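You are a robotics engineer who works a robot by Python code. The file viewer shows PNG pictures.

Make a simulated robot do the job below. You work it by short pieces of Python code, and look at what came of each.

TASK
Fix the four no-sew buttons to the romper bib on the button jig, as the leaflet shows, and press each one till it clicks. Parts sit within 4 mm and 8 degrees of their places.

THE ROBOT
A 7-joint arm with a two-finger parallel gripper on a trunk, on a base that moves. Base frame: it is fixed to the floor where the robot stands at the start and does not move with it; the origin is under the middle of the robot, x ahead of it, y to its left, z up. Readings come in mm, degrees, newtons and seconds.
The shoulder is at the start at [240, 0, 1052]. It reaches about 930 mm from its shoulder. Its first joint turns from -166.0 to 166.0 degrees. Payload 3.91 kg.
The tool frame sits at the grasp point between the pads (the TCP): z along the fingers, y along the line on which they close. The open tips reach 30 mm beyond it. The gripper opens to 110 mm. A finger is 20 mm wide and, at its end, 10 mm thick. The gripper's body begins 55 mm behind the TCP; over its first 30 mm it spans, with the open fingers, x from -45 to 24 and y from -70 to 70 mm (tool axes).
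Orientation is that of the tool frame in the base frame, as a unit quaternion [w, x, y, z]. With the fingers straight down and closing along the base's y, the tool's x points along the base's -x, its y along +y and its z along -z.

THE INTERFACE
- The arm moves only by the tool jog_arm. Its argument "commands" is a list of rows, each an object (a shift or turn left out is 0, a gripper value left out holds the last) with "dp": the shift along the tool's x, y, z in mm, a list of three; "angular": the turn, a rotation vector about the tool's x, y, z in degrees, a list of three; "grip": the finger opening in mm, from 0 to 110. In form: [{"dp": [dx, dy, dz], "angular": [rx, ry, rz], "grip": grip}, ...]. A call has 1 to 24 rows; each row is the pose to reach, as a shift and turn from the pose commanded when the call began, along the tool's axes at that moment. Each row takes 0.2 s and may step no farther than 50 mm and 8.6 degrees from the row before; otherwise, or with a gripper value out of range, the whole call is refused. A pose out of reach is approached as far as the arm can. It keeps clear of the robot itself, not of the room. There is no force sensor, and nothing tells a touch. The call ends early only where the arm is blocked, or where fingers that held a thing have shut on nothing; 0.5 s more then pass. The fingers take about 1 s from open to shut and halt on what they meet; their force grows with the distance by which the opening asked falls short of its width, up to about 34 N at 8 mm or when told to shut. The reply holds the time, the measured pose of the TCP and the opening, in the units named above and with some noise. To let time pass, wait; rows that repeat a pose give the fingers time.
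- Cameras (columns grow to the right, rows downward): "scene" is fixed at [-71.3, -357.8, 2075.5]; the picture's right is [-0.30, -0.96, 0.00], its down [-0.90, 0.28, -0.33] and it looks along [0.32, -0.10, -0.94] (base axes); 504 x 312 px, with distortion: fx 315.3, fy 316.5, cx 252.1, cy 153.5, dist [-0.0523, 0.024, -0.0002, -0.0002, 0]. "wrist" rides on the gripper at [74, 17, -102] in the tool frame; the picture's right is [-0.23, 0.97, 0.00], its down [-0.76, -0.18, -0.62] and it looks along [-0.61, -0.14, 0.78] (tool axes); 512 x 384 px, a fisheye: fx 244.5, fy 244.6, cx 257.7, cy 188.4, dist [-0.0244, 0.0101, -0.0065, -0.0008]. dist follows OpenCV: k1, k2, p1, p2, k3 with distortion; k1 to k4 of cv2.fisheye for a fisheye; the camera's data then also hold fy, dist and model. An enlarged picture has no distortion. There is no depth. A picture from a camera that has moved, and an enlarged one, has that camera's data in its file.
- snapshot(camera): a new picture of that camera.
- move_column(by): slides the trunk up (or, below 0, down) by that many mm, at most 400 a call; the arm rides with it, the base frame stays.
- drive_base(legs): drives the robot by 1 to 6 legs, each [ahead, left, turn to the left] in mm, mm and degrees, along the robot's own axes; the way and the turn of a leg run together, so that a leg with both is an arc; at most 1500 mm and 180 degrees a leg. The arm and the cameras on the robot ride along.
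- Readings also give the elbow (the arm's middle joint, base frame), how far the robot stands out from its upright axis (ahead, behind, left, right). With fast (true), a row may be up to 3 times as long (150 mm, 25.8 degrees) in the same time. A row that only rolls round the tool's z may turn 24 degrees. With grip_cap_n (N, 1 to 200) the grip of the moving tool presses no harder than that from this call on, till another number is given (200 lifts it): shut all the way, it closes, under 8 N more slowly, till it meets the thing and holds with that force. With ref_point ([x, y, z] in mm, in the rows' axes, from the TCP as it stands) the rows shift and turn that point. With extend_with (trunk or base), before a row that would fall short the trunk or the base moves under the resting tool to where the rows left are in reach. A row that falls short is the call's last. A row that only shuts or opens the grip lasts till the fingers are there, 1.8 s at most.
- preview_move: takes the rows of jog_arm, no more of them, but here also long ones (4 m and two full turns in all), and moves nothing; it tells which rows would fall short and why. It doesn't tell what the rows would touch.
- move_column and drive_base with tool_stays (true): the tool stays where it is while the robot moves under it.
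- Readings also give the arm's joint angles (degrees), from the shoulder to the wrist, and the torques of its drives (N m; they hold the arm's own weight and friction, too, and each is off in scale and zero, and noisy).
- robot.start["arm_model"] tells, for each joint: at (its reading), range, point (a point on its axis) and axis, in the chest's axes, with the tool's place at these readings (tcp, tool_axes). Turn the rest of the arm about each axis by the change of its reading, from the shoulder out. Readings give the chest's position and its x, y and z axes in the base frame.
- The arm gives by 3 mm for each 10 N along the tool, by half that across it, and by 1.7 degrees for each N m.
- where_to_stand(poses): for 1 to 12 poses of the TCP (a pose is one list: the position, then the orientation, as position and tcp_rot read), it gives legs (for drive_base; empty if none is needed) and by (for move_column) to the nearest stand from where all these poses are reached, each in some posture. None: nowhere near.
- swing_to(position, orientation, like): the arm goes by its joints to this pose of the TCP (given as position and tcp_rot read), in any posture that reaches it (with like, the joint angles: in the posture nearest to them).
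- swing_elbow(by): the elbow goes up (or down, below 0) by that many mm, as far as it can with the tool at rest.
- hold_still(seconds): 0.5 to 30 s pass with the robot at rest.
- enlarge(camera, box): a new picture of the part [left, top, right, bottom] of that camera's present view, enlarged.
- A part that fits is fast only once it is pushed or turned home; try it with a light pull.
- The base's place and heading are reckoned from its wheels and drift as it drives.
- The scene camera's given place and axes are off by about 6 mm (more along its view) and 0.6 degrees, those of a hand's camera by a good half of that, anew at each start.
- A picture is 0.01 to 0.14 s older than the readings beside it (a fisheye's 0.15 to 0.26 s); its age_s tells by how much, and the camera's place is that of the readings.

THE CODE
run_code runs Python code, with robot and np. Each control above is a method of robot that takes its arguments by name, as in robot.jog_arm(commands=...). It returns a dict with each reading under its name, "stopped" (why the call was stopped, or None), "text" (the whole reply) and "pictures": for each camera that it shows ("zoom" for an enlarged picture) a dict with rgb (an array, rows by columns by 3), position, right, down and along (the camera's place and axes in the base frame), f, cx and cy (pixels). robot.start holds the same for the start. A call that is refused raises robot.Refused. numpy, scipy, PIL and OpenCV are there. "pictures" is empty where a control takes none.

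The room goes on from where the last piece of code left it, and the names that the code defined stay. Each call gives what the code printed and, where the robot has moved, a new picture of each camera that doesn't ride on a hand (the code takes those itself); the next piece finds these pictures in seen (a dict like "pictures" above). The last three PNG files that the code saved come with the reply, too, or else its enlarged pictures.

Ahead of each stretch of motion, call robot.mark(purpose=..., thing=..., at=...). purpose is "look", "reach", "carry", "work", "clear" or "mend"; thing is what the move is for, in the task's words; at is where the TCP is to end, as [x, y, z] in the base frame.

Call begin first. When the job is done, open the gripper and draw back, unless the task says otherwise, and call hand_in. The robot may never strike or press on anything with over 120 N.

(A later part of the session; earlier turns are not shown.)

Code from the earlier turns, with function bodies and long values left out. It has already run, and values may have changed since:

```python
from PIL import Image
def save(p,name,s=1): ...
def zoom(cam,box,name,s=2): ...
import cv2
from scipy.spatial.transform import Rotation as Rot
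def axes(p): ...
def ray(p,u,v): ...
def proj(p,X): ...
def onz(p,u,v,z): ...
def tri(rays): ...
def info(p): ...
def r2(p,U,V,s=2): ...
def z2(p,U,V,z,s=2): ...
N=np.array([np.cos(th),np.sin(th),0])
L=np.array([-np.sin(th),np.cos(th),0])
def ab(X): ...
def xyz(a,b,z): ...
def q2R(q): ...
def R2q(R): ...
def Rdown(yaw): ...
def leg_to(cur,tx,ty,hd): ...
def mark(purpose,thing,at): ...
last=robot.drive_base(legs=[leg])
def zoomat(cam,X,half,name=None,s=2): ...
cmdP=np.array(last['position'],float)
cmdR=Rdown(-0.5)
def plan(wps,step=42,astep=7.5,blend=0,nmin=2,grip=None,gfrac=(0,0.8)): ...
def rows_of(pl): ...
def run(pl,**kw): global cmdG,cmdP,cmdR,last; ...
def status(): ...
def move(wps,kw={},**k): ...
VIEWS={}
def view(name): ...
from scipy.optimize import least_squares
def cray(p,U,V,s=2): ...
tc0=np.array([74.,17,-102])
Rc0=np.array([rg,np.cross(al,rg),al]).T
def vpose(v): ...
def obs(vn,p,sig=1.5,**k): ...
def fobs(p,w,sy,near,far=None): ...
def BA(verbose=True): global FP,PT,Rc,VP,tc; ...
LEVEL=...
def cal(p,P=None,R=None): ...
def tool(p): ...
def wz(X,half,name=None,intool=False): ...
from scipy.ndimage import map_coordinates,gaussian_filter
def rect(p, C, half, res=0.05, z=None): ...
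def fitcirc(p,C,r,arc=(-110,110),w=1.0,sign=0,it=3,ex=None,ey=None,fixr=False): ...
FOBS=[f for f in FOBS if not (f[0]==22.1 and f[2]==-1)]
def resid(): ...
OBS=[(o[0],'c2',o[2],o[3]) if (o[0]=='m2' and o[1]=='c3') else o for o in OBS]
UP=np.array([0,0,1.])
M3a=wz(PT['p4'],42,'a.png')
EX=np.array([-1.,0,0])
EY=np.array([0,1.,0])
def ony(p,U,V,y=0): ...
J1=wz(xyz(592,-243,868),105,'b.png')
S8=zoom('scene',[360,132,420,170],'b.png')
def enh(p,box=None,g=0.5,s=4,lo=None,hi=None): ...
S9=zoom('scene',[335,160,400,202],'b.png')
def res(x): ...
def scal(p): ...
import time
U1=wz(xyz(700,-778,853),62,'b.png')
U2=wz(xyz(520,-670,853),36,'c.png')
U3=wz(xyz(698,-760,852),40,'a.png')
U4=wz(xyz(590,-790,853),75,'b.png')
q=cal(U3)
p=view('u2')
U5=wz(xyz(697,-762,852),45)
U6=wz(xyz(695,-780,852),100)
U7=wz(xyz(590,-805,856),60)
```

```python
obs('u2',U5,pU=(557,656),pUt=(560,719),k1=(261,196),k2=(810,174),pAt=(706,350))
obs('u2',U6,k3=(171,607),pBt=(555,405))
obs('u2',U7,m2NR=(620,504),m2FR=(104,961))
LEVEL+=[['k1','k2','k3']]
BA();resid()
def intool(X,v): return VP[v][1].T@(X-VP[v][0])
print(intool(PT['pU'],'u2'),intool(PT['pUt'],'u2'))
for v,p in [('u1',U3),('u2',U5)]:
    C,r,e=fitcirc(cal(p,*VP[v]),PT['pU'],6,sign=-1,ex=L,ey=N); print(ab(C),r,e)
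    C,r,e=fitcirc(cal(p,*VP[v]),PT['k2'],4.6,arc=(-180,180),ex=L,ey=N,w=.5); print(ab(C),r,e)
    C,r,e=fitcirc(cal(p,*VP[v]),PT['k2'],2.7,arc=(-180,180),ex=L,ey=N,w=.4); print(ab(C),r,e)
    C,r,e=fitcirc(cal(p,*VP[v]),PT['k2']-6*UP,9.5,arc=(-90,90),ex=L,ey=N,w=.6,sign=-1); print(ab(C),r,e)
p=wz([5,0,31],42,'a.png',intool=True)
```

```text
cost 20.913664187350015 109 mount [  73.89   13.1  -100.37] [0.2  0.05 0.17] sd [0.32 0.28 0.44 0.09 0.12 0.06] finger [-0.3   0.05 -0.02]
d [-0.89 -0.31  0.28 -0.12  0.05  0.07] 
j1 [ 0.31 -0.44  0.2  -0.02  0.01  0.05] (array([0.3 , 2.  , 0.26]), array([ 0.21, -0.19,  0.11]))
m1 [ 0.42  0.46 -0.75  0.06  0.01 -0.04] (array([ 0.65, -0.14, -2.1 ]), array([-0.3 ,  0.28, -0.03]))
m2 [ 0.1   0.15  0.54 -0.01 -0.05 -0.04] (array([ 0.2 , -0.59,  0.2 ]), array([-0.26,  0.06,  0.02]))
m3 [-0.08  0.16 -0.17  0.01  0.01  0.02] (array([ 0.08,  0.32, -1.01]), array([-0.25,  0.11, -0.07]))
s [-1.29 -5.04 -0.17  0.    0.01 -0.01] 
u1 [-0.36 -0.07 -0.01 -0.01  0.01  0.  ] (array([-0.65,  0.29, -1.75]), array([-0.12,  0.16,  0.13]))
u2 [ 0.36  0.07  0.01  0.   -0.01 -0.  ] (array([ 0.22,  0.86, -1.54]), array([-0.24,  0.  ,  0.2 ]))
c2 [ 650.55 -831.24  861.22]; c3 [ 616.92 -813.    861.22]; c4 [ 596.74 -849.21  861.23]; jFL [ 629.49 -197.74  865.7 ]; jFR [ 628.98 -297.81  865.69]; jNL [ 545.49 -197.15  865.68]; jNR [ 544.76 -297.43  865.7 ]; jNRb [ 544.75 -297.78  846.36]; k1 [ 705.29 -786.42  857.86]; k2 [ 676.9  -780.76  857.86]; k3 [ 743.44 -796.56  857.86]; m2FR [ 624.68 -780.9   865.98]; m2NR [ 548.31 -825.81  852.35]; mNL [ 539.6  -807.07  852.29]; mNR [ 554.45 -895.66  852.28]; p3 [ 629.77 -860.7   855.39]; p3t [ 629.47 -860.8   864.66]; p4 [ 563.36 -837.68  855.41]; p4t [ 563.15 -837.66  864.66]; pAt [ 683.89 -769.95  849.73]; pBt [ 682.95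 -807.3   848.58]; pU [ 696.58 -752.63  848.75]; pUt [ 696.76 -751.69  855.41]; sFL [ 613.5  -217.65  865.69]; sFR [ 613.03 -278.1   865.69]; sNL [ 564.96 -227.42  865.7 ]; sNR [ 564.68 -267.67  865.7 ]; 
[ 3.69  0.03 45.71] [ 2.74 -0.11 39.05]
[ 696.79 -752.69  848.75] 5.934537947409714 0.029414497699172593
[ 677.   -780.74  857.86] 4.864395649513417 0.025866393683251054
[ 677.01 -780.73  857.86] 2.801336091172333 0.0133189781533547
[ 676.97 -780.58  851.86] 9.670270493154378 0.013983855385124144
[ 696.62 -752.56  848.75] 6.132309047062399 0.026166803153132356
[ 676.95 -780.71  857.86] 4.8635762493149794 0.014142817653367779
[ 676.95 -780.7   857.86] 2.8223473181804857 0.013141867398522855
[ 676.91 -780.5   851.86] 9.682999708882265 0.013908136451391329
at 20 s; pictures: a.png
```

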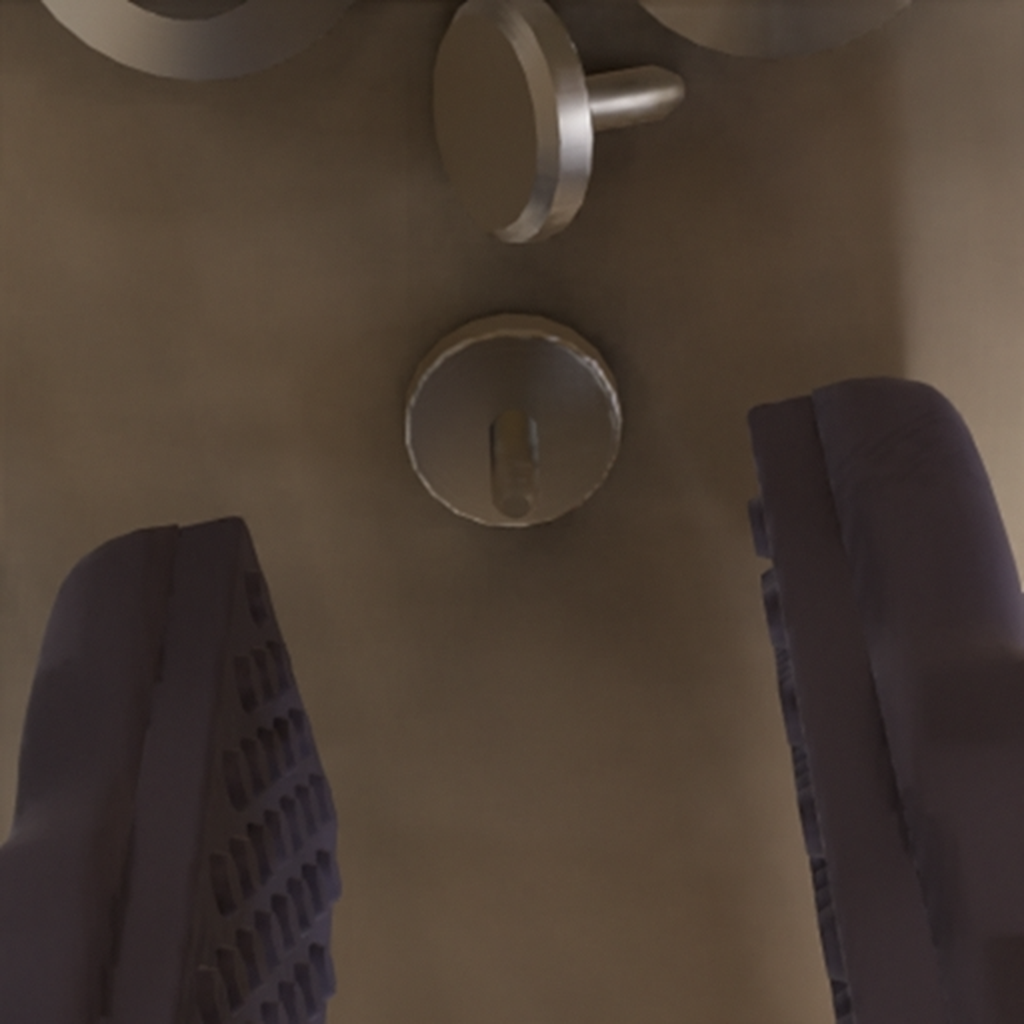

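```python
move([(cmdP-11.5*UP+0.5*L,cmdR)],step=15,grip=14,kw=dict(grip_cap_n=200))
p=view('u3')
U8=wz([5,0,31],42,intool=True); enh(U8,s=2,g=0.7).save('a.png')
U9=wz(xyz(695,-780,852),110); enh(U9,s=2,g=0.7).save('b.png')
```

```text
t 21.4 cmd [ 696.6 -749.3  884.5] meas-cmd [0.31 0.03 0.1 ] rot [-0.26 -0.01  0.18] grip 13.6 q [-4.3, 103.0, 98.5, 86.7, 76.3, 82.6, 9.2] tq [-0.98, 18.28, -8.23, -0.87, 0.01, -0.14, -0.05] col [-567.0, 115.0]
cam in cmd tool [  73.13   17.52 -101.9 ] [[-0.2298, -0.7616, -0.6059], [0.9732, -0.1817, -0.1407], [-0.0029, -0.6221, 0.783]]
at 21 s; pictures: scene, a.png, b.png
```

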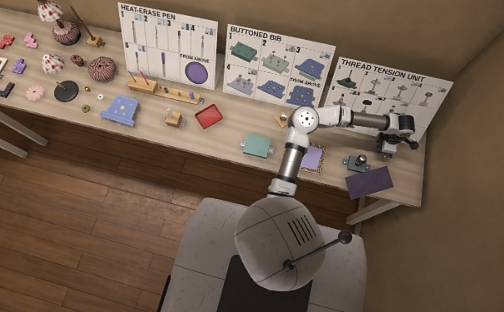

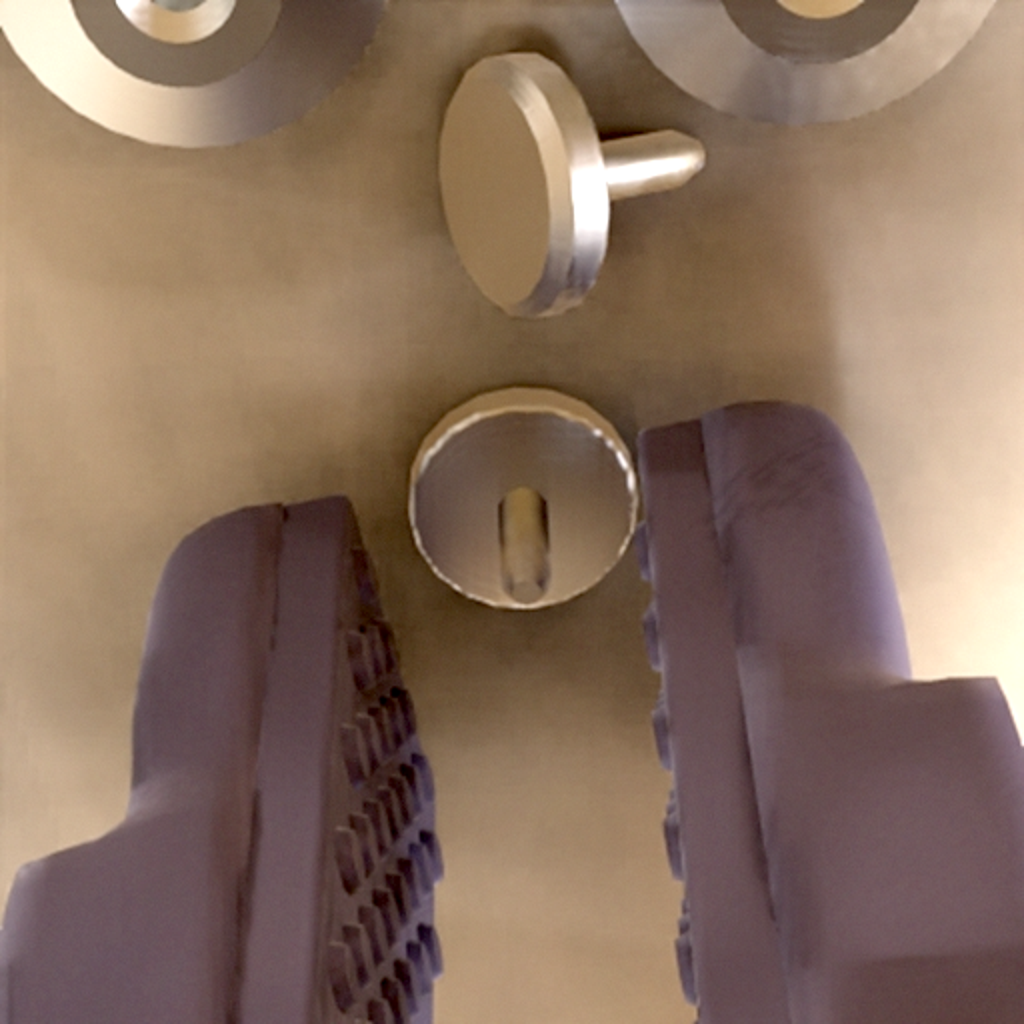

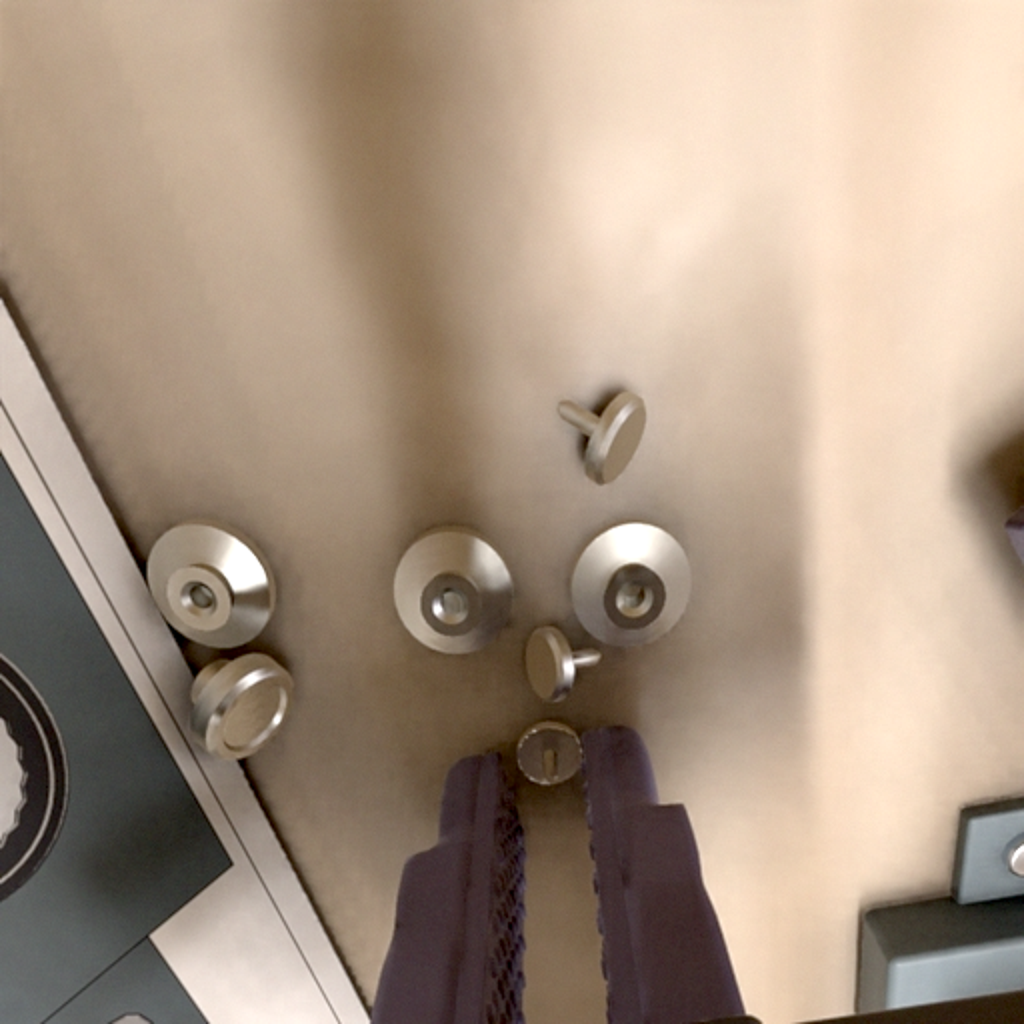

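```python
obs('u3',U8,pU=(524,511),pUt=(528,593),pAt=(700,157))
obs('u3',U9,k1=(449,605),k2=(635,597),k3=(198,598),pBt=(561,408))
fobs(U8,13.7,-1,(349,495));fobs(U8,13.7,1,(638,433))
BA(False);resid()
for v in ('u1','u2','u3'): print(ab(VP[v][0]-VIEWS[v]['P']))
print(ab(PT['pU']),ab(PT['k1']),intool(PT['pU'],'u3'),intool(PT['pUt'],'u3'))
for z in (32,34,36): print(fitcirc(tool(U8),z2(tool(U8),524,511,z),6,sign=-1,ex=EX,ey=EY,w=.6))
print(cray(U8,408,500)@cray(U8,639,500),cray(M3a,394,530)@cray(M3a,625,530))
print(np.degrees(np.arccos(cray(U8,408,500)@cray(U8,639,500))),np.degrees(np.arccos(cray(M3a,394,530)@cray(M3a,625,530))))
```

```text
[-0.88  0.24 -1.79]
[-0.02  0.77 -1.34]
[ 0.36  0.46 -0.23]
[ 696.29 -752.9   849.32] [ 705.12 -786.33  857.45] [ 4.04  0.52 34.96] [ 3.9   0.53 26.47]
(array([ 5.8 ,  0.78, 32.  ]), np.float64(5.9591139723481), 0.014357386402879868)
(array([ 4.77,  0.59, 34.  ]), np.float64(6.049833436207088), 0.01507149391285445)
(array([ 3.74,  0.41, 36.  ]), np.float64(6.140578338631662), 0.014018121609174372)
0.9967391241921041 0.9967330027848216
4.628314320191143 4.632658849924014
at 21 s; pictures: none, as the robot has not moved
```

```python
run([(cmdP,cmdR,1.5)])
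H3=wz([5,0,31],42,intool=True); enh(H3,s=2,g=0.7).save('a.png')
```

```text
t 22.2 cmd [ 696.6 -749.3  884.5] meas-cmd [-0.13 -0.01  0.1 ] rot [-0.26 -0.01  0.18] grip 1.2 q [-4.3, 103.0, 98.5, 86.8, 76.3, 82.5, 9.1] tq [-0.99, 17.82, -8.36, -0.91, 0.03, -0.16, -0.05] col [-567.0, 115.0]
at 22 s; pictures: scene, a.png
```

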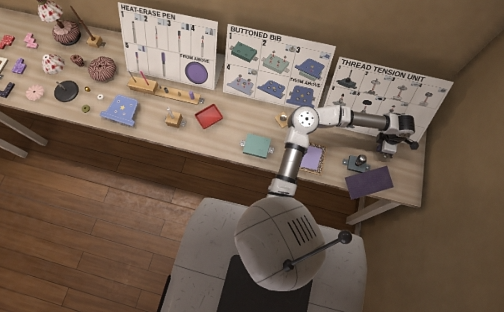

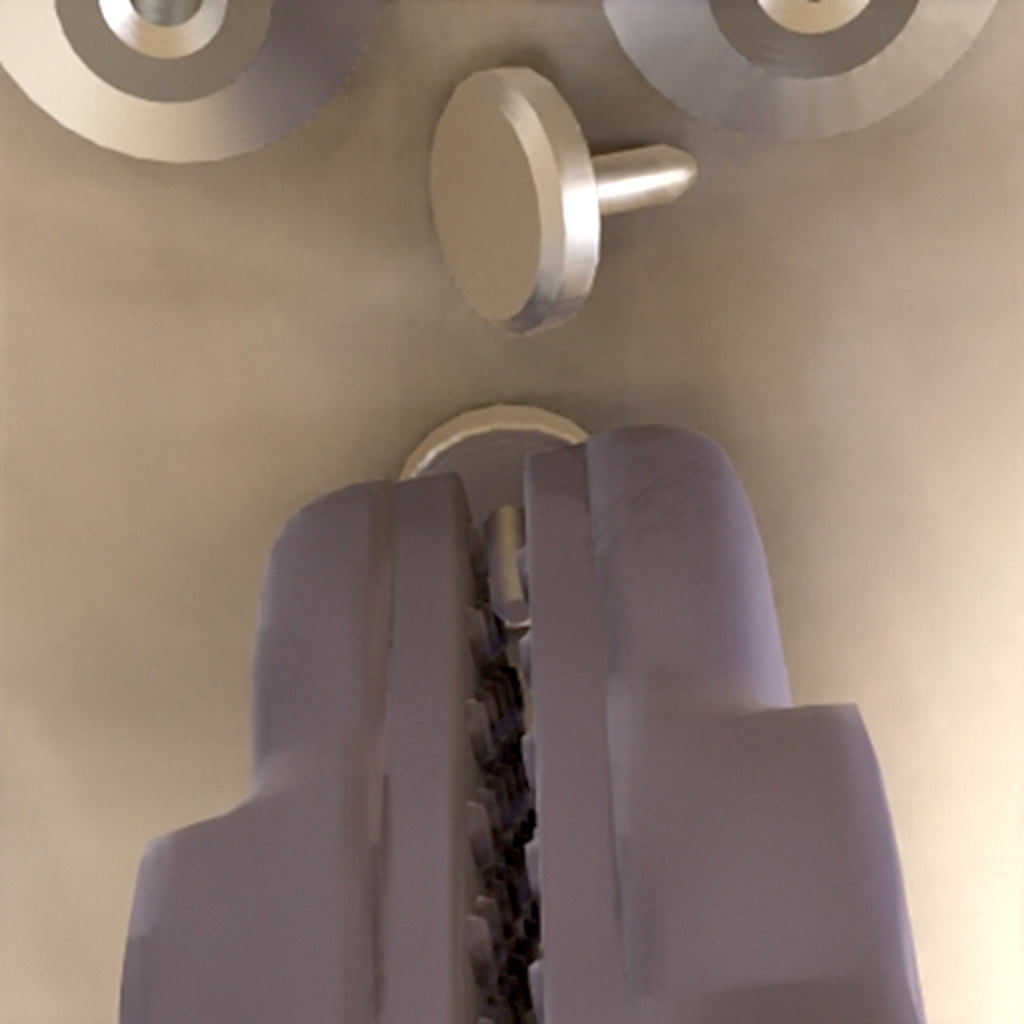

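```python
mark('carry','button pin to the far left seat of the jig',PT['sFL']+33*UP)
move([(cmdP+22*UP,cmdR)],step=12)
time.sleep(0.5)
H4=wz([5,0,31],42,intool=True); enh(H4,s=2,g=0.7).save('a.png')
```

```text
t 23.4 cmd [ 696.6 -749.3  906.5] meas-cmd [-1.49  0.11 -0.5 ] rot [-0.26 -0.01  0.18] grip 1.5 q [-4.4, 104.6, 96.9, 86.5, 74.8, 84.2, 9.3] tq [-0.32, 18.17, -8.69, -1.6, -0.06, -0.07, -0.11] col [-567.0, 115.0]
at 23 s; pictures: scene, a.png
```

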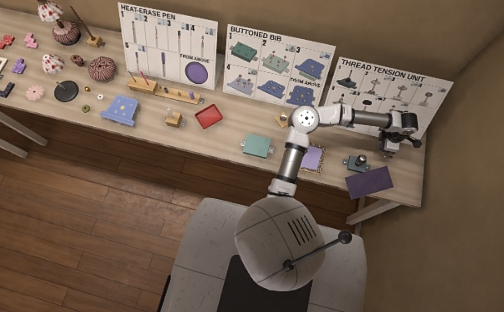

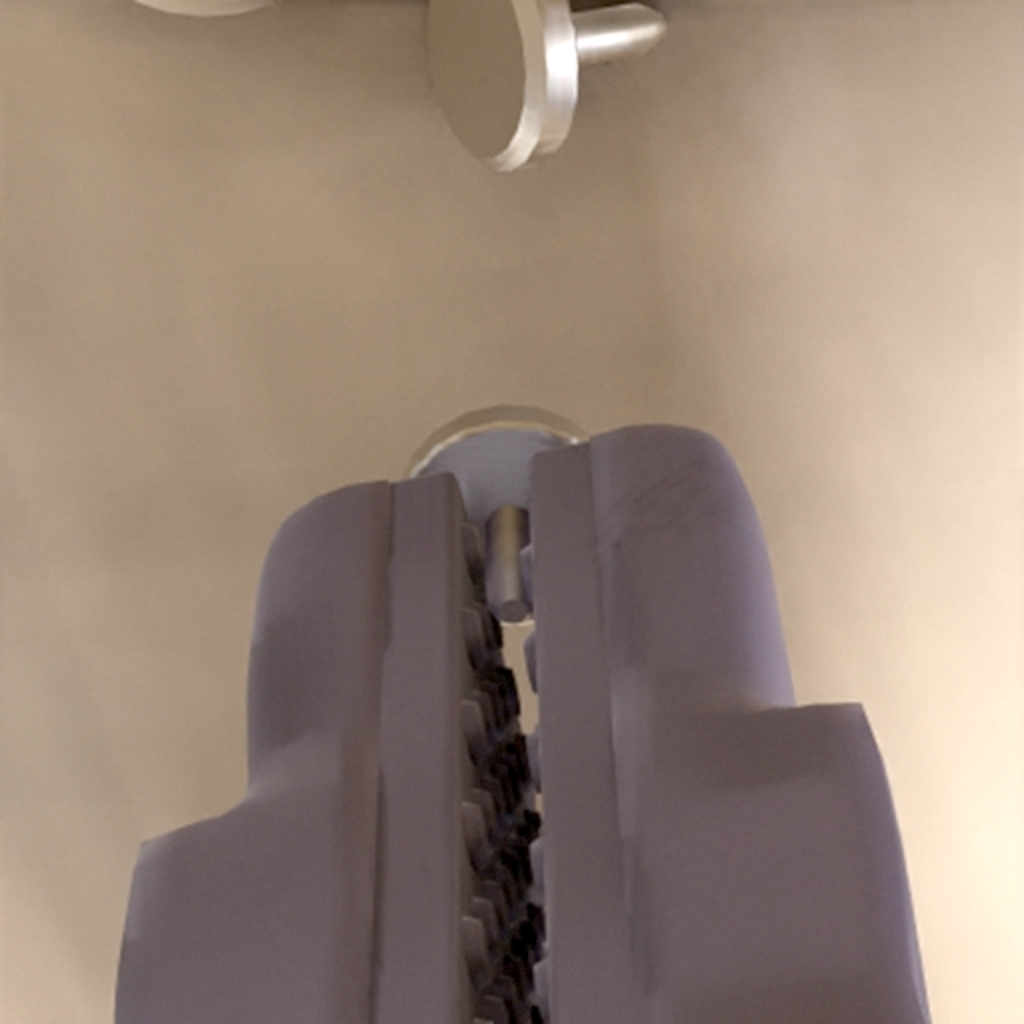

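```python
held=z2(tool(H4),508,527,33.5); print(held, z2(tool(H4),513,610,24.5))
a0=ab(cmdP); tgt=PT['sFL']-cmdR@held+14*UP; print(ab(tgt))
move([(xyz(a0[0],a0[1],985),cmdR),(xyz(688,-640,1005),cmdR),(xyz(620,-270,965),cmdR),(tgt,cmdR)],blend=25,step=44)
time.sleep(0.5)
p=view('j2')
J2=wz(xyz(590,-246,866),110); enh(J2,s=2,g=0.8).save('a.png'); H5=wz([5,0,36],42,intool=True); enh(H5,s=2,g=0.7).save('b.png')
```

```text
[ 4.07 -0.35 33.5 ] [ 4.14 -0.2  24.5 ]
[ 613.23 -213.6   913.03]
t 27.1 cmd [ 613.23 -213.6   913.03] meas-cmd [-0.81 -0.68 -1.63] rot [-0.21  0.14  0.18] grip 1.6 q [-88.5, 94.9, 82.2, 123.2, 81.4, 94.0, 54.4] tq [0.02, 13.89, -8.02, -0.19, -0.07, -0.13, -0.18] col [-567.0, 115.0]
cam in cmd tool [  75.14   19.03 -101.07] [[-0.2293, -0.7612, -0.6067], [0.9734, -0.181, -0.1408], [-0.0027, -0.6228, 0.7824]]
at 27 s; pictures: scene, a.png, b.png
```

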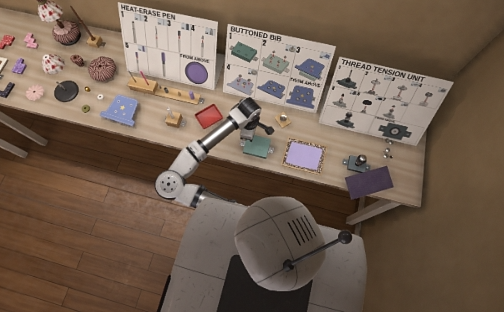

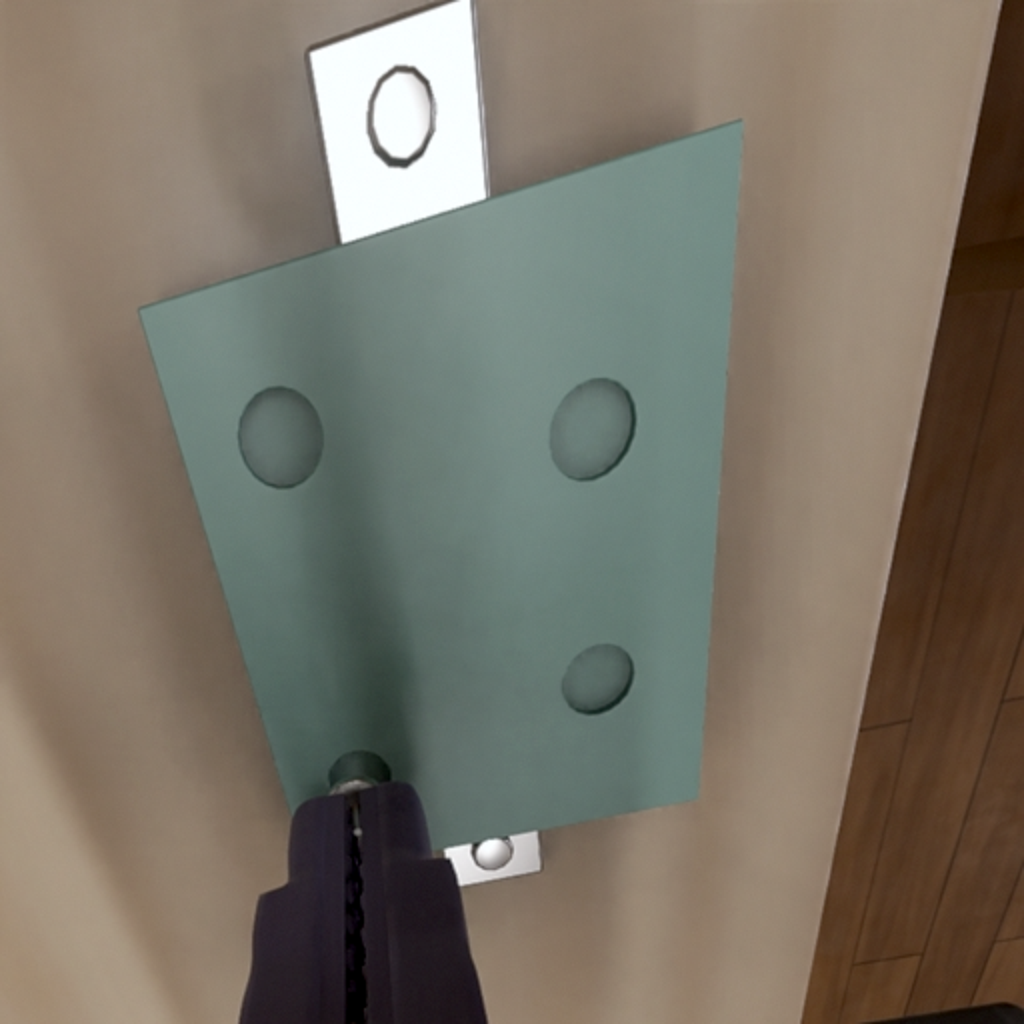

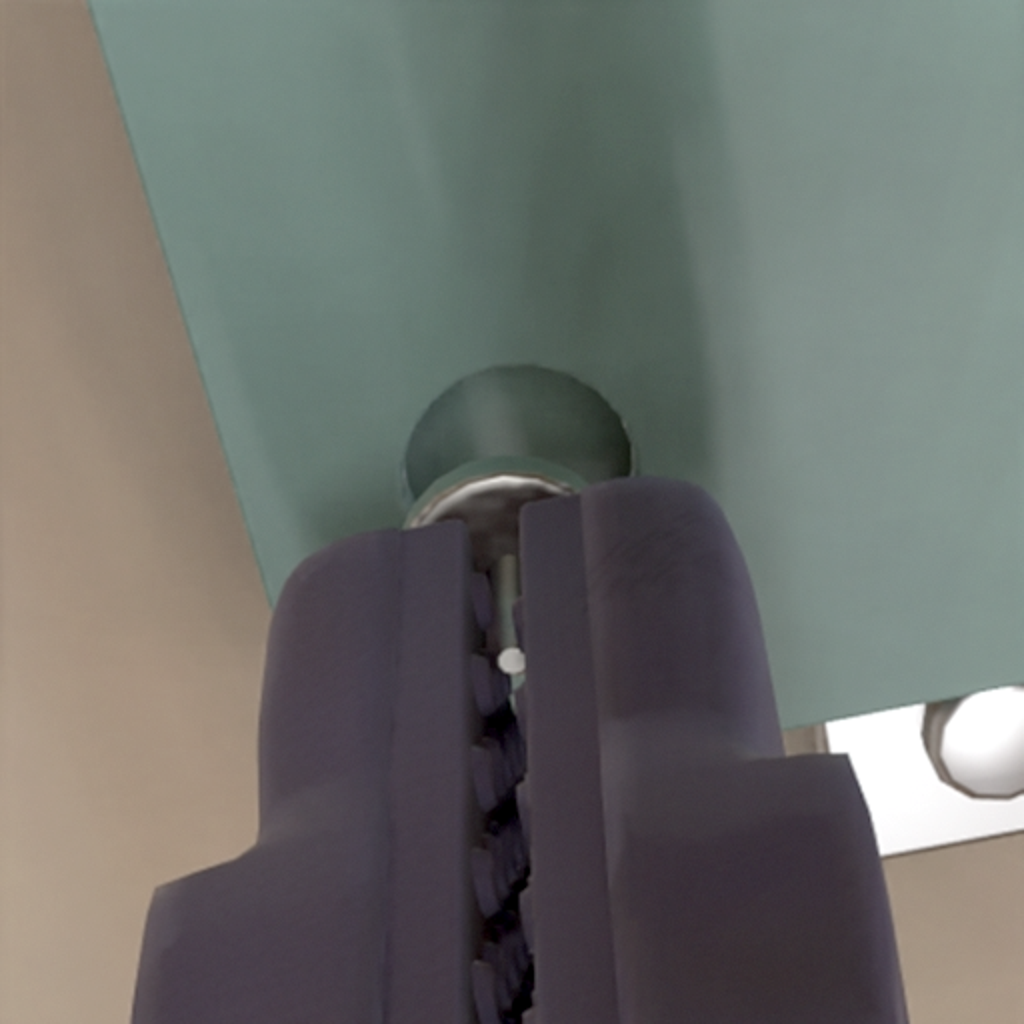

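```python
obs('j2',J2,sNR=(593,429),sNL=(598,679),sFR=(281,437),jNR=(743,122),jNL=(699,800),jFR=(139,311))
obs('j2',H5,sFL=(518,471))
BA(False);resid();print(tc)
for n in ['sFL','sFR','sNL','sNR','jFL','jFR','jNL','jNR']: print(n,ab(PT[n]))
for v,p in [('j1',J1),('j2',J2)]:
    for n in ['sFL','sFR','sNL','sNR']:
        if (v,n)==('j2','sFL'): continue
        C,r,e=fitcirc(cal(p,*VP[v]),PT[n],6.7,arc=(-180,180),sign=1,w=.6);print(v,n,ab(C),round(r,2),round(e,3))
held=z2(tool(H5),506,578,33.5); print('held',held,z2(tool(H5),511,660,24.5),'seat',intool(PT['sFL'],'j2'),ab(VP['j2'][0]-cmdP))
```

```text
[  73.75   13.07 -100.29]
sFL [ 612.61 -218.19  865.92]
sFR [ 612.11 -278.56  865.93]
sNL [ 564.15 -227.92  865.93]
sNR [ 563.86 -268.17  865.93]
jFL [ 628.54 -198.26  865.94]
jFR [ 628.06 -298.17  865.92]
jNL [ 544.62 -197.63  865.94]
jNR [ 543.91 -297.74  865.94]
j1 sFL [ 612.77 -218.17  865.92] 6.69 0.027
j1 sFR [ 612.25 -278.66  865.93] 6.69 0.04
j1 sNL [ 564.23 -227.88  865.93] 6.85 0.026
j1 sNR [ 563.97 -268.19  865.93] 6.78 0.025
j2 sFR [ 612.27 -278.38  865.93] 6.81 0.014
j2 sNL [ 564.37 -227.92  865.93] 6.71 0.027
j2 sNR [ 564.14 -268.07  865.93] 6.77 0.026
held [ 4.   -0.49 33.5 ] [ 4.09 -0.33 24.5 ] seat [ 4.1   0.4  45.69] [-0.09 -0.43 -1.42]
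at 27 s; pictures: none, as the robot has not moved
```

```python
JIG={n:PT[n].copy() for n in ['sFL','sFR','sNL','sNR','jFL','jFR','jNL','jNR']}
for n in ['sFL','sFR','sNL','sNR']: JIG[n]=JIG[n]+0.15*N
def jigmodel(seats):
    X=[];D=[]
    for a,b in [('jFL','jFR'),('jFR','jNR'),('jNR','jNL'),('jNL','jFL')]:
        e=JIG[b]-JIG[a];e/=np.linalg.norm(e)
        for t in np.linspace(.03,.97,40): X.append(JIG[a]*(1-t)+JIG[b]*t);D.append(np.cross(UP,e))
    for n in seats:
        for an in np.linspace(0,2*np.pi,40,endpoint=False):
            d=np.cos(an)*N+np.sin(an)*L;X.append(JIG[n]+6.76*d);D.append(d)
    return np.array(X),np.array(D)
def greenness(rgb):
    a=rgb.astype(float); return (a[...,1]-a[...,0])/(a.sum(2)+20)
def track(p,seats=('sFL','sFR','sNL','sNR'),P=None,R=None,verbose=True):
    X,D=jigmodel(seats)
    if P is None: P,R=vpose(dict(rd=last,pic=p))
    gr=gaussian_filter(greenness(p['rgb']),0.8); lum=gaussian_filter(np.log(p['rgb'].astype(float).mean(2)+5),0.7)
    x=np.zeros(6); pose=lambda x:(P+x[:3],Rot.from_rotvec(x[3:],degrees=True).as_matrix()@R)
    for it,w in enumerate((5,2,0.8,0.6)):
        q=cal(p,*pose(x)); t=np.linspace(-w,w,61)
        uv=proj(q,(X[:,None]+D[:,None]*t[None,:,None]).reshape(-1,3)); sh=(len(X),61)
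        G=map_coordinates(gr,[uv[:,1],uv[:,0]],order=3,mode='nearest').reshape(sh); I=map_coordinates(lum,[uv[:,1],uv[:,0]],order=3,mode='nearest').reshape(sh)
        uv=uv.reshape(len(X),61,2); sc=np.r_[-np.gradient(G,axis=1)[:160],np.gradient(I,axis=1)[160:]]; k=sc.argmax(1)
        ok=(uv.min((1,2))>2)&(uv.max((1,2))<509)&(k>1)&(k<59)&(G[:,0]>0.015)
        ok[:160]&=G[:160,-1]<G[:160,0]-0.03; ok[160:]&=(G[160:,-1]>0.015)&(it>0)
        m=uv[np.arange(len(X)),k][ok]; Xo,Do=X[ok],D[ok]
        c=np.c_[(m[:,0]-p['cx'])/p['f'],(m[:,1]-p['cy'])/p['f'],np.ones(len(m))]
        def res(x):
            Pp,Rr=pose(x); o=Pp+Rr@tc; d=c@(Rr@Rc).T; Y=o+d*((Xo[:,2]-o[2])/d[:,2])[:,None]
            return np.r_[((Y-Xo)*Do).sum(1)/0.1,x[:3]/3,x[3:]/[.05,.05,.5]]
        s=least_squares(res,x,loss='soft_l1' if it<2 else 'cauchy',f_scale=1.5); x=s.x
    if verbose: print('track n',ok.sum(),'med',round(float(np.median(abs(s.fun))*.1),3),'corr',x,'true-cmd',ab(pose(x)[0]-cmdP))
    return pose(x)
P_,R_=track(J2); print(R_.T@(JIG['sFL']-P_))
d=JIG['sFL']-(P_+R_@held); print(ab(d))
move([(cmdP+d+3.6*UP,cmdR)],step=8)
time.sleep(0.5)
J3=wz(xyz(590,-246,866),115); P_,R_=track(J3); print(R_.T@(JIG['sFL']-P_)-held)
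H5=wz([5,0,36],42,intool=True); enh(H5,s=2,g=0.7).save('b.png')
```

```text
track n 276 med 0.097 corr [ 1.46 -0.39 -0.82  0.44  0.02 -0.02] true-cmd [ 0.06 -0.54 -2.13]
[ 4.28  0.17 44.96]
[ -0.75  -0.21 -11.45]
t 28.1 cmd [ 612.48 -213.81  905.18] meas-cmd [-1.08 -1.1  -1.18] rot [-0.26 -0.01  0.18] grip 1.6 q [-88.6, 94.4, 83.1, 123.6, 82.4, 93.4, 54.2] tq [-0.73, 13.04, -7.45, -0.13, 0.0, -0.18, -0.11] col [-567.0, 115.0]
track n 274 med 0.091 corr [ 2.5   2.07 -2.75  0.48  0.04 -0.02] true-cmd [-0.55  1.65 -3.89]
[ 2.24 -0.69  1.82]
at 28 s; pictures: scene, b.png
```

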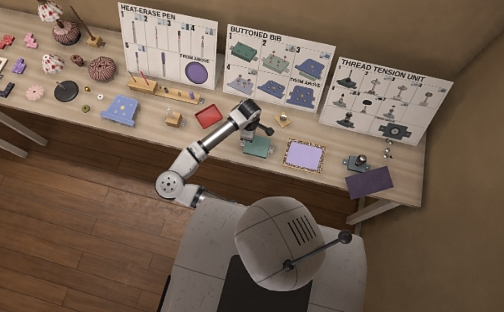

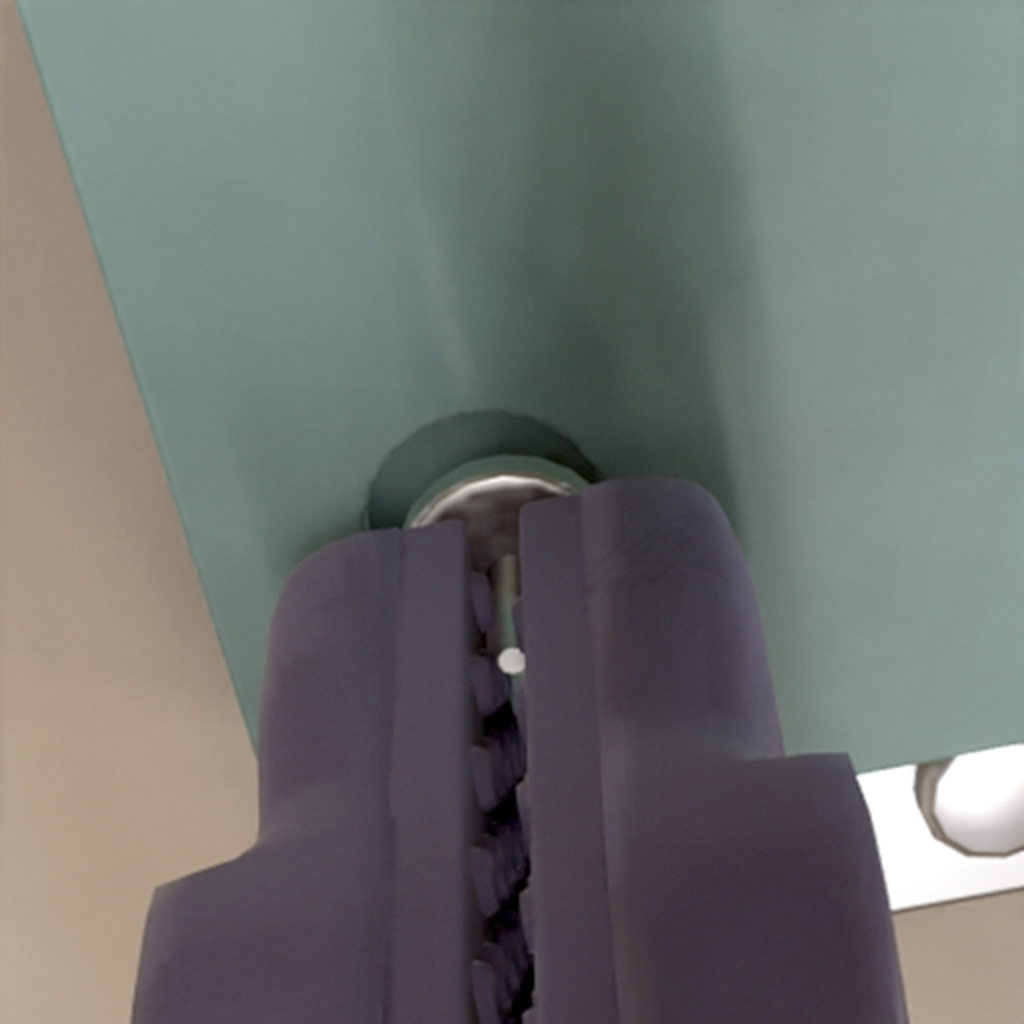

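```python
def overlay(p,q,X,name,s=2,col=(255,0,0)):
    im=np.array(enh(p,s=s,g=.8))
    for u,v in (proj(q,X)+.5)*s-.5:
        if abs(u)<1e4 and abs(v)<1e4: cv2.circle(im,(int(round(u*16)),int(round(v*16))),18,col,-1,cv2.LINE_AA,4)
    Image.fromarray(im).save(name)
J3b=wz(xyz(590,-246,866),115)
for p in (J3,J3b):
    P_,R_=track(p)
    for n in ['sFR','sNL','sNR']:
        C,r,e=fitcirc(cal(p),JIG[n],6.7,arc=(-180,180),sign=1,w=2.5,it=5);print(n,ab(C-JIG[n]),round(r,2),round(e,3))
print(info(J3),info(J3b),last['position'])
overlay(J3b,cal(J3b,P_,R_),jigmodel(['sFL','sFR','sNL','sNR'])[0],'a.png')
H5=wz([5,0,36],42,intool=True); enh(H5,s=2,g=0.7).save('b.png')
```

```text
track n 274 med 0.091 corr [ 2.5   2.07 -2.75  0.48  0.04 -0.02] true-cmd [-0.55  1.65 -3.89]
sFR [-0.75 -2.88  0.  ] 6.91 0.026
sNL [-1.39 -2.21  0.  ] 6.81 0.029
sNR [-1.38 -2.73  0.  ] 6.87 0.027
track n 273 med 0.088 corr [ 2.5   2.08 -2.77  0.49  0.06 -0.01] true-cmd [-0.55  1.66 -3.91]
sFR [-0.75 -2.89  0.  ] 6.91 0.015
sNL [-1.38 -2.21  0.  ] 6.81 0.03
sNR [-1.38 -2.73  0.  ] 6.87 0.026
{'position': array([ 357.2, -555.3, 1006.2]), 'right': array([-0.71,  0.7 ,  0.  ]), 'down': array([0.55, 0.56, 0.62]), 'along': array([ 0.43,  0.45, -0.78]), 'f': 362.3, 'cx': 171.7, 'cy': 458.8, 'age_s': 0.214} {'position': array([ 357.2, -555.3, 1006.2]), 'right': array([-0.71,  0.7 ,  0.  ]), 'down': array([0.55, 0.56, 0.62]), 'along': array([ 0.43,  0.45, -0.78]), 'f': 362.3, 'cx': 171.7, 'cy': 458.8, 'age_s': 0.214} [411.2, -500.9, 904.0]
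at 28 s; pictures: a.png, b.png
```

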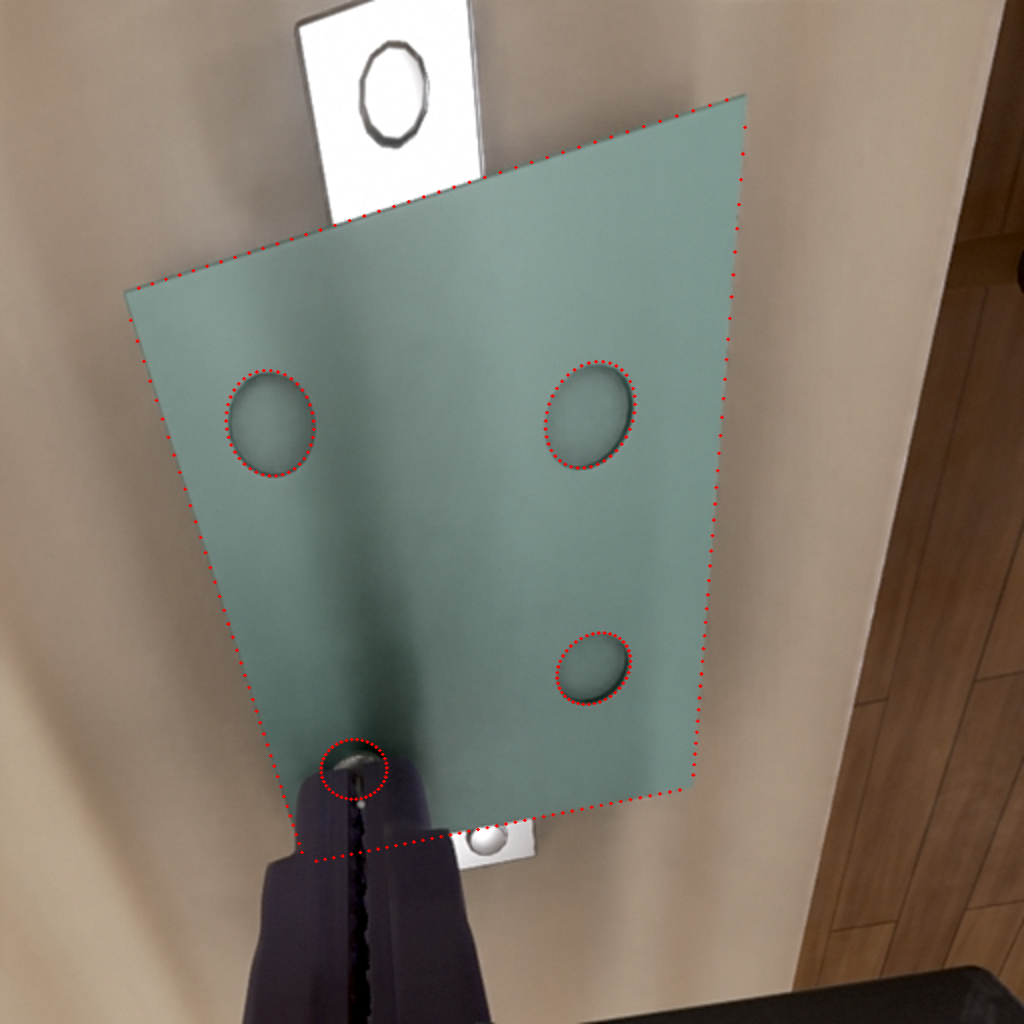

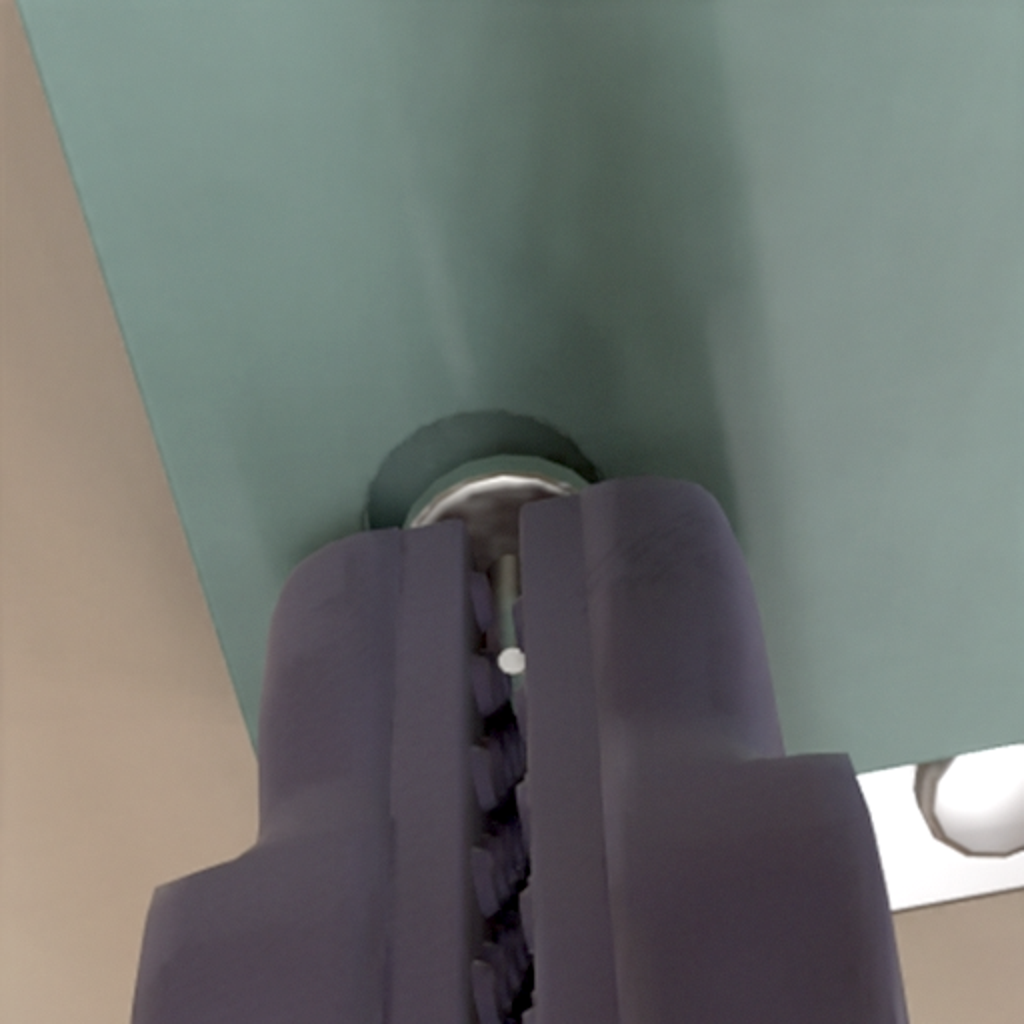

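```python
view('j3')
def autoobs(v,p,P,R,seats):
    q=cal(p,P,R)
    for n in seats:
        C,r,e=fitcirc(q,JIG[n],6.76,arc=(-180,180),sign=1,w=.8); uv=(proj(q,C)[0]+.5)*2-.5
        OBS[:]=[o for o in OBS if not(o[0]==v and o[1]==n)]; obs(v,p,sig=0.6,**{n:uv})
autoobs('j3',J3b,P_,R_,['sFR','sNL','sNR']); autoobs('j2',J2,*VP['j2'],['sFR','sNL','sNR']); autoobs('j1',J1,*VP['j1'],['sFL','sFR','sNL','sNR'])
obs('j3',J3b,jFR=(123,291),jNR=(747,94),jNL=(694,785))
u_=lambda v,l: xyz(*v)/np.linalg.norm(v)*l
for v,l in dict(m1=u_((293,-37,-186),10.6),m2=u_((12.5,-5.5,-58),5.4),m3=u_((0,0,-1),3.3),j1=u_((5,44,-45),12),u1=u_((0,-7,-65),12),u2=u_((0,0,-1),5.3),u3=u_((0,0,-1),2.5),j2=u_((-7,56,-52),11.7),j3=u_((0,0,-1),1.7),d=u_((0,-1,0),6)).items(): VIEWS[v]['lag']=l
def BA(verbose=True):
    global tc,Rc,PT,VP,FP
    vn=sorted({o[0] for o in OBS}); pn=sorted(n for n in {o[1] for o in OBS} if len({o[0] for o in OBS if o[1]==n})>1)
    V0={v:vpose(VIEWS[v]) for v in vn}
    X0=[tri([(V0[o[0]][0]+V0[o[0]][1]@tc0,V0[o[0]][1]@Rc0@o[2]) for o in OBS if o[1]==n])[0] for n in pn]
    x0=np.r_[np.zeros(9+6*len(vn)),np.ravel(X0)]
    Wm={};mu={}
    for v in vn:
        l=VIEWS[v].get('lag',np.zeros(3)); sg=np.array([8,8,.6,.1,.1,.6] if VIEWS[v].get('odo') else [.5,.5,.5,.08,.08,.08]); C=np.diag(sg**2); C[:3,:3]+=np.outer(l,l)*.15**2
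        Wm[v]=np.linalg.inv(np.linalg.cholesky(C)); mu[v]=np.r_[-.22*l,0,0,0]
    O=[o for o in OBS if o[1] in pn]; iv=[vn.index(o[0]) for o in O]; ip=[pn.index(o[1]) for o in O]; dd=np.array([o[2][:2]/o[2][2] for o in O]); ss=np.array([o[3] for o in O])[:,None]
    Pv=np.array([V0[v][0] for v in vn]);Rv=np.array([V0[v][1] for v in vn])
    def un(x):
        y=x[9:9+6*len(vn)].reshape(-1,6)
        return tc0+x[:3],Rot.from_rotvec(x[3:6],degrees=True).as_matrix()@Rc0,Pv+y[:,:3],Rot.from_rotvec(y[:,3:],degrees=True).as_matrix()@Rv,x[9+6*len(vn):].reshape(-1,3)
    def res(x):
        t,R,P,Rr,X=un(x); r=[x[:3]/2.5,x[3:6]/0.3,x[6:9]/[.4,.5,.3]]
        for i,v in enumerate(vn): r.append(Wm[v]@(x[9+6*i:15+6*i]-mu[v]))
        for w,sy,sx,d in FOBS:
            c=R.T@(np.array([sx*(10+x[6]),sy*(w/2+.8+x[7]),30+x[8]])-t); r.append((c[:2]/c[2]-d[:2]/d[2])/[0.002,0.001])
        c=(np.einsum('nij,ni->nj',Rr[iv],X[ip]-P[iv])-t)@R; r.append(((c[:,:2]/c[:,2:]-dd)/ss).ravel())
        for grp in LEVEL:
            z=np.array([X[pn.index(n)][2] for n in grp if n in pn])
            if len(z)>1: r.append((z-z.mean())/0.05)
        return np.concatenate(r)
    s=least_squares(res,x0,loss='soft_l1',f_scale=2); tc,Rc,P,Rr,X=un(s.x); FP=s.x[6:9]
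    VP={v:(P[i],Rr[i]) for i,v in enumerate(vn)}; PT=dict(zip(pn,X))
    sd=np.sqrt(np.diag(np.linalg.inv(s.jac.T@s.jac)))
    print('cost',s.cost,len(s.fun)-len(x0),'mount',tc,s.x[3:6],'sd',sd[:6],'finger',s.x[6:9])
    if verbose:
        for i,v in enumerate(vn): print(v,ab(s.x[9+6*i:12+6*i]),s.x[12+6*i:15+6*i], ab(VP[v][0]-VIEWS[v]['P']) if 'P' in VIEWS[v] else '')
        for n in pn: print(n,ab(PT[n]),end='; ')
        print()
BA();resid()
print(intool(PT['sFL'],'j3'),intool(PT['pU'],'u3'),intool(PT['p4'],'m3'),[z2(tool(H5),506,578,z) for z in (31,33)])
```

```text
cam in cmd tool [  75.62   19.03 -101.02] [[-0.2287, -0.7615, -0.6065], [0.9735, -0.1813, -0.1395], [-0.0037, -0.6223, 0.7828]]
cost 37.68562161735895 153 mount [  74.07   13.13 -100.12] [ 0.21 -0.05  0.2 ] sd [0.32 0.26 0.52 0.08 0.1  0.06] finger [-0.31  0.01 -0.02]
d [-0.49 -0.89  0.31] [-0.05  0.01  0.03] 
j1 [-0.73 -3.96  2.71] [-0.01  0.03  0.05] [-0.93 -1.75  2.76]
j2 [ 0.67 -2.45  2.64] [-0.02 -0.01 -0.01] [-0.73 -3.41  1.33]
j3 [0.23 0.27 0.42] [ 0.02 -0.01  0.  ] [-1.38 -1.15 -0.71]
m1 [-0.1   0.6  -0.17] [ 0.04  0.   -0.03] [ 0.44 -0.16 -1.52]
m2 [-0.21  0.18  1.62] [-0.   -0.03 -0.03] [-0.03 -0.59  1.27]
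m3 [-0.19  0.05  0.67] [0.   0.01 0.01] [ 0.05  0.27 -0.17]
s [ 1.29 -8.49  0.11] [-0.02 -0.01 -0.03] 
u1 [-0.53 -0.32  1.61] [-0.01  0.02  0.  ] [-0.9   0.22 -0.12]
u2 [0.02 0.23 1.21] [ 0.02 -0.01 -0.01] [-0.04  0.84 -0.34]
u3 [0.43 0.22 0.57] [-0.01 -0.    0.  ] [0.35 0.57 0.5 ]
c2 [ 649.91 -831.3   862.7 ]; c3 [ 616.37 -813.12  862.7 ]; c4 [ 596.25 -849.18  862.7 ]; jFL [ 627.82 -201.6   869.25]; jFR [ 627.19 -301.17  869.24]; jNL [ 544.2  -201.03  869.25]; jNR [ 543.44 -300.58  869.25]; jNRb [ 543.65 -300.87  849.87]; k1 [ 705.53 -785.54  855.65]; k2 [ 676.5  -779.75  855.65]; k3 [ 744.42 -795.95  855.65]; m2FR [ 623.78 -780.37  865.57]; m2NR [ 546.61 -825.72  851.76]; mNL [ 539.44 -807.16  853.46]; mNR [ 554.21 -895.53  853.46]; p3 [ 629.33 -860.69  856.7 ]; p3t [ 629.02 -860.78  865.95]; p4 [ 563.06 -837.7   856.71]; p4t [ 562.83 -837.67  865.95]; pAt [ 683.68 -769.15  848.78]; pBt [ 682.71 -807.57  853.26]; pU [ 696.54 -751.45  847.46]; pUt [ 696.56 -751.33  856.12]; sFL [ 611.95 -221.4   869.24]; sFR [ 611.45 -281.38  869.25]; sNL [ 563.83 -231.03  869.23]; sNR [ 563.57 -271.02  869.24]; 
[ 6.44 -1.03 35.21] [ 2.7   0.26 37.54] [ 4.7  -0.9  31.13] [array([ 5.31, -0.25, 31.  ]), array([ 4.27, -0.45, 33.  ])]
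at 28 s; pictures: none, as the robot has not moved
```

```python
JIG={n:PT[n].copy() for n in JIG}
def settle(pl,n=1): return pl+[(pl[-1][0],pl[-1][1],None)]*n
def fine(wps,n=1,kw={},**k): return run(settle(plan(wps,**k),n),**kw)
P_,R_=track(J3b); print(R_.T@(JIG['sFL']-P_))
held=z2(tool(H5),506,578,32)
fine([(cmdP+cmdR@np.array([1.55,-0.7,0]),cmdR)])
J3=wz(xyz(590,-250,869),115); P_,R_=track(J3); print(R_.T@(JIG['sFL']-P_)-held)
H5=wz([5,0,36],42,intool=True); enh(H5,s=2,g=0.7).save('b.png')
```

```text
track n 273 med 0.062 corr [ 0.54  0.06 -0.18  0.26  0.27  0.01] true-cmd [-1.18 -1.09 -1.31]
[ 6.54 -1.04 34.6 ]
t 28.9 cmd [ 613.18 -215.36  905.18] meas-cmd [-1.14 -1.96 -1.28] rot [-0.26 -0.01  0.18] grip 1.6 q [-88.3, 94.5, 83.1, 123.5, 82.4, 93.4, 54.1] tq [-1.27, 13.5, -7.77, -0.33, 0.01, -0.16, -0.08] col [-567.0, 115.0]
track n 274 med 0.059 corr [ 0.81  1.96 -0.72  0.3   0.39 -0.01] true-cmd [-1.8   0.43 -1.92]
[ 1.71 -0.65  2.  ]
at 29 s; pictures: scene, b.png
```

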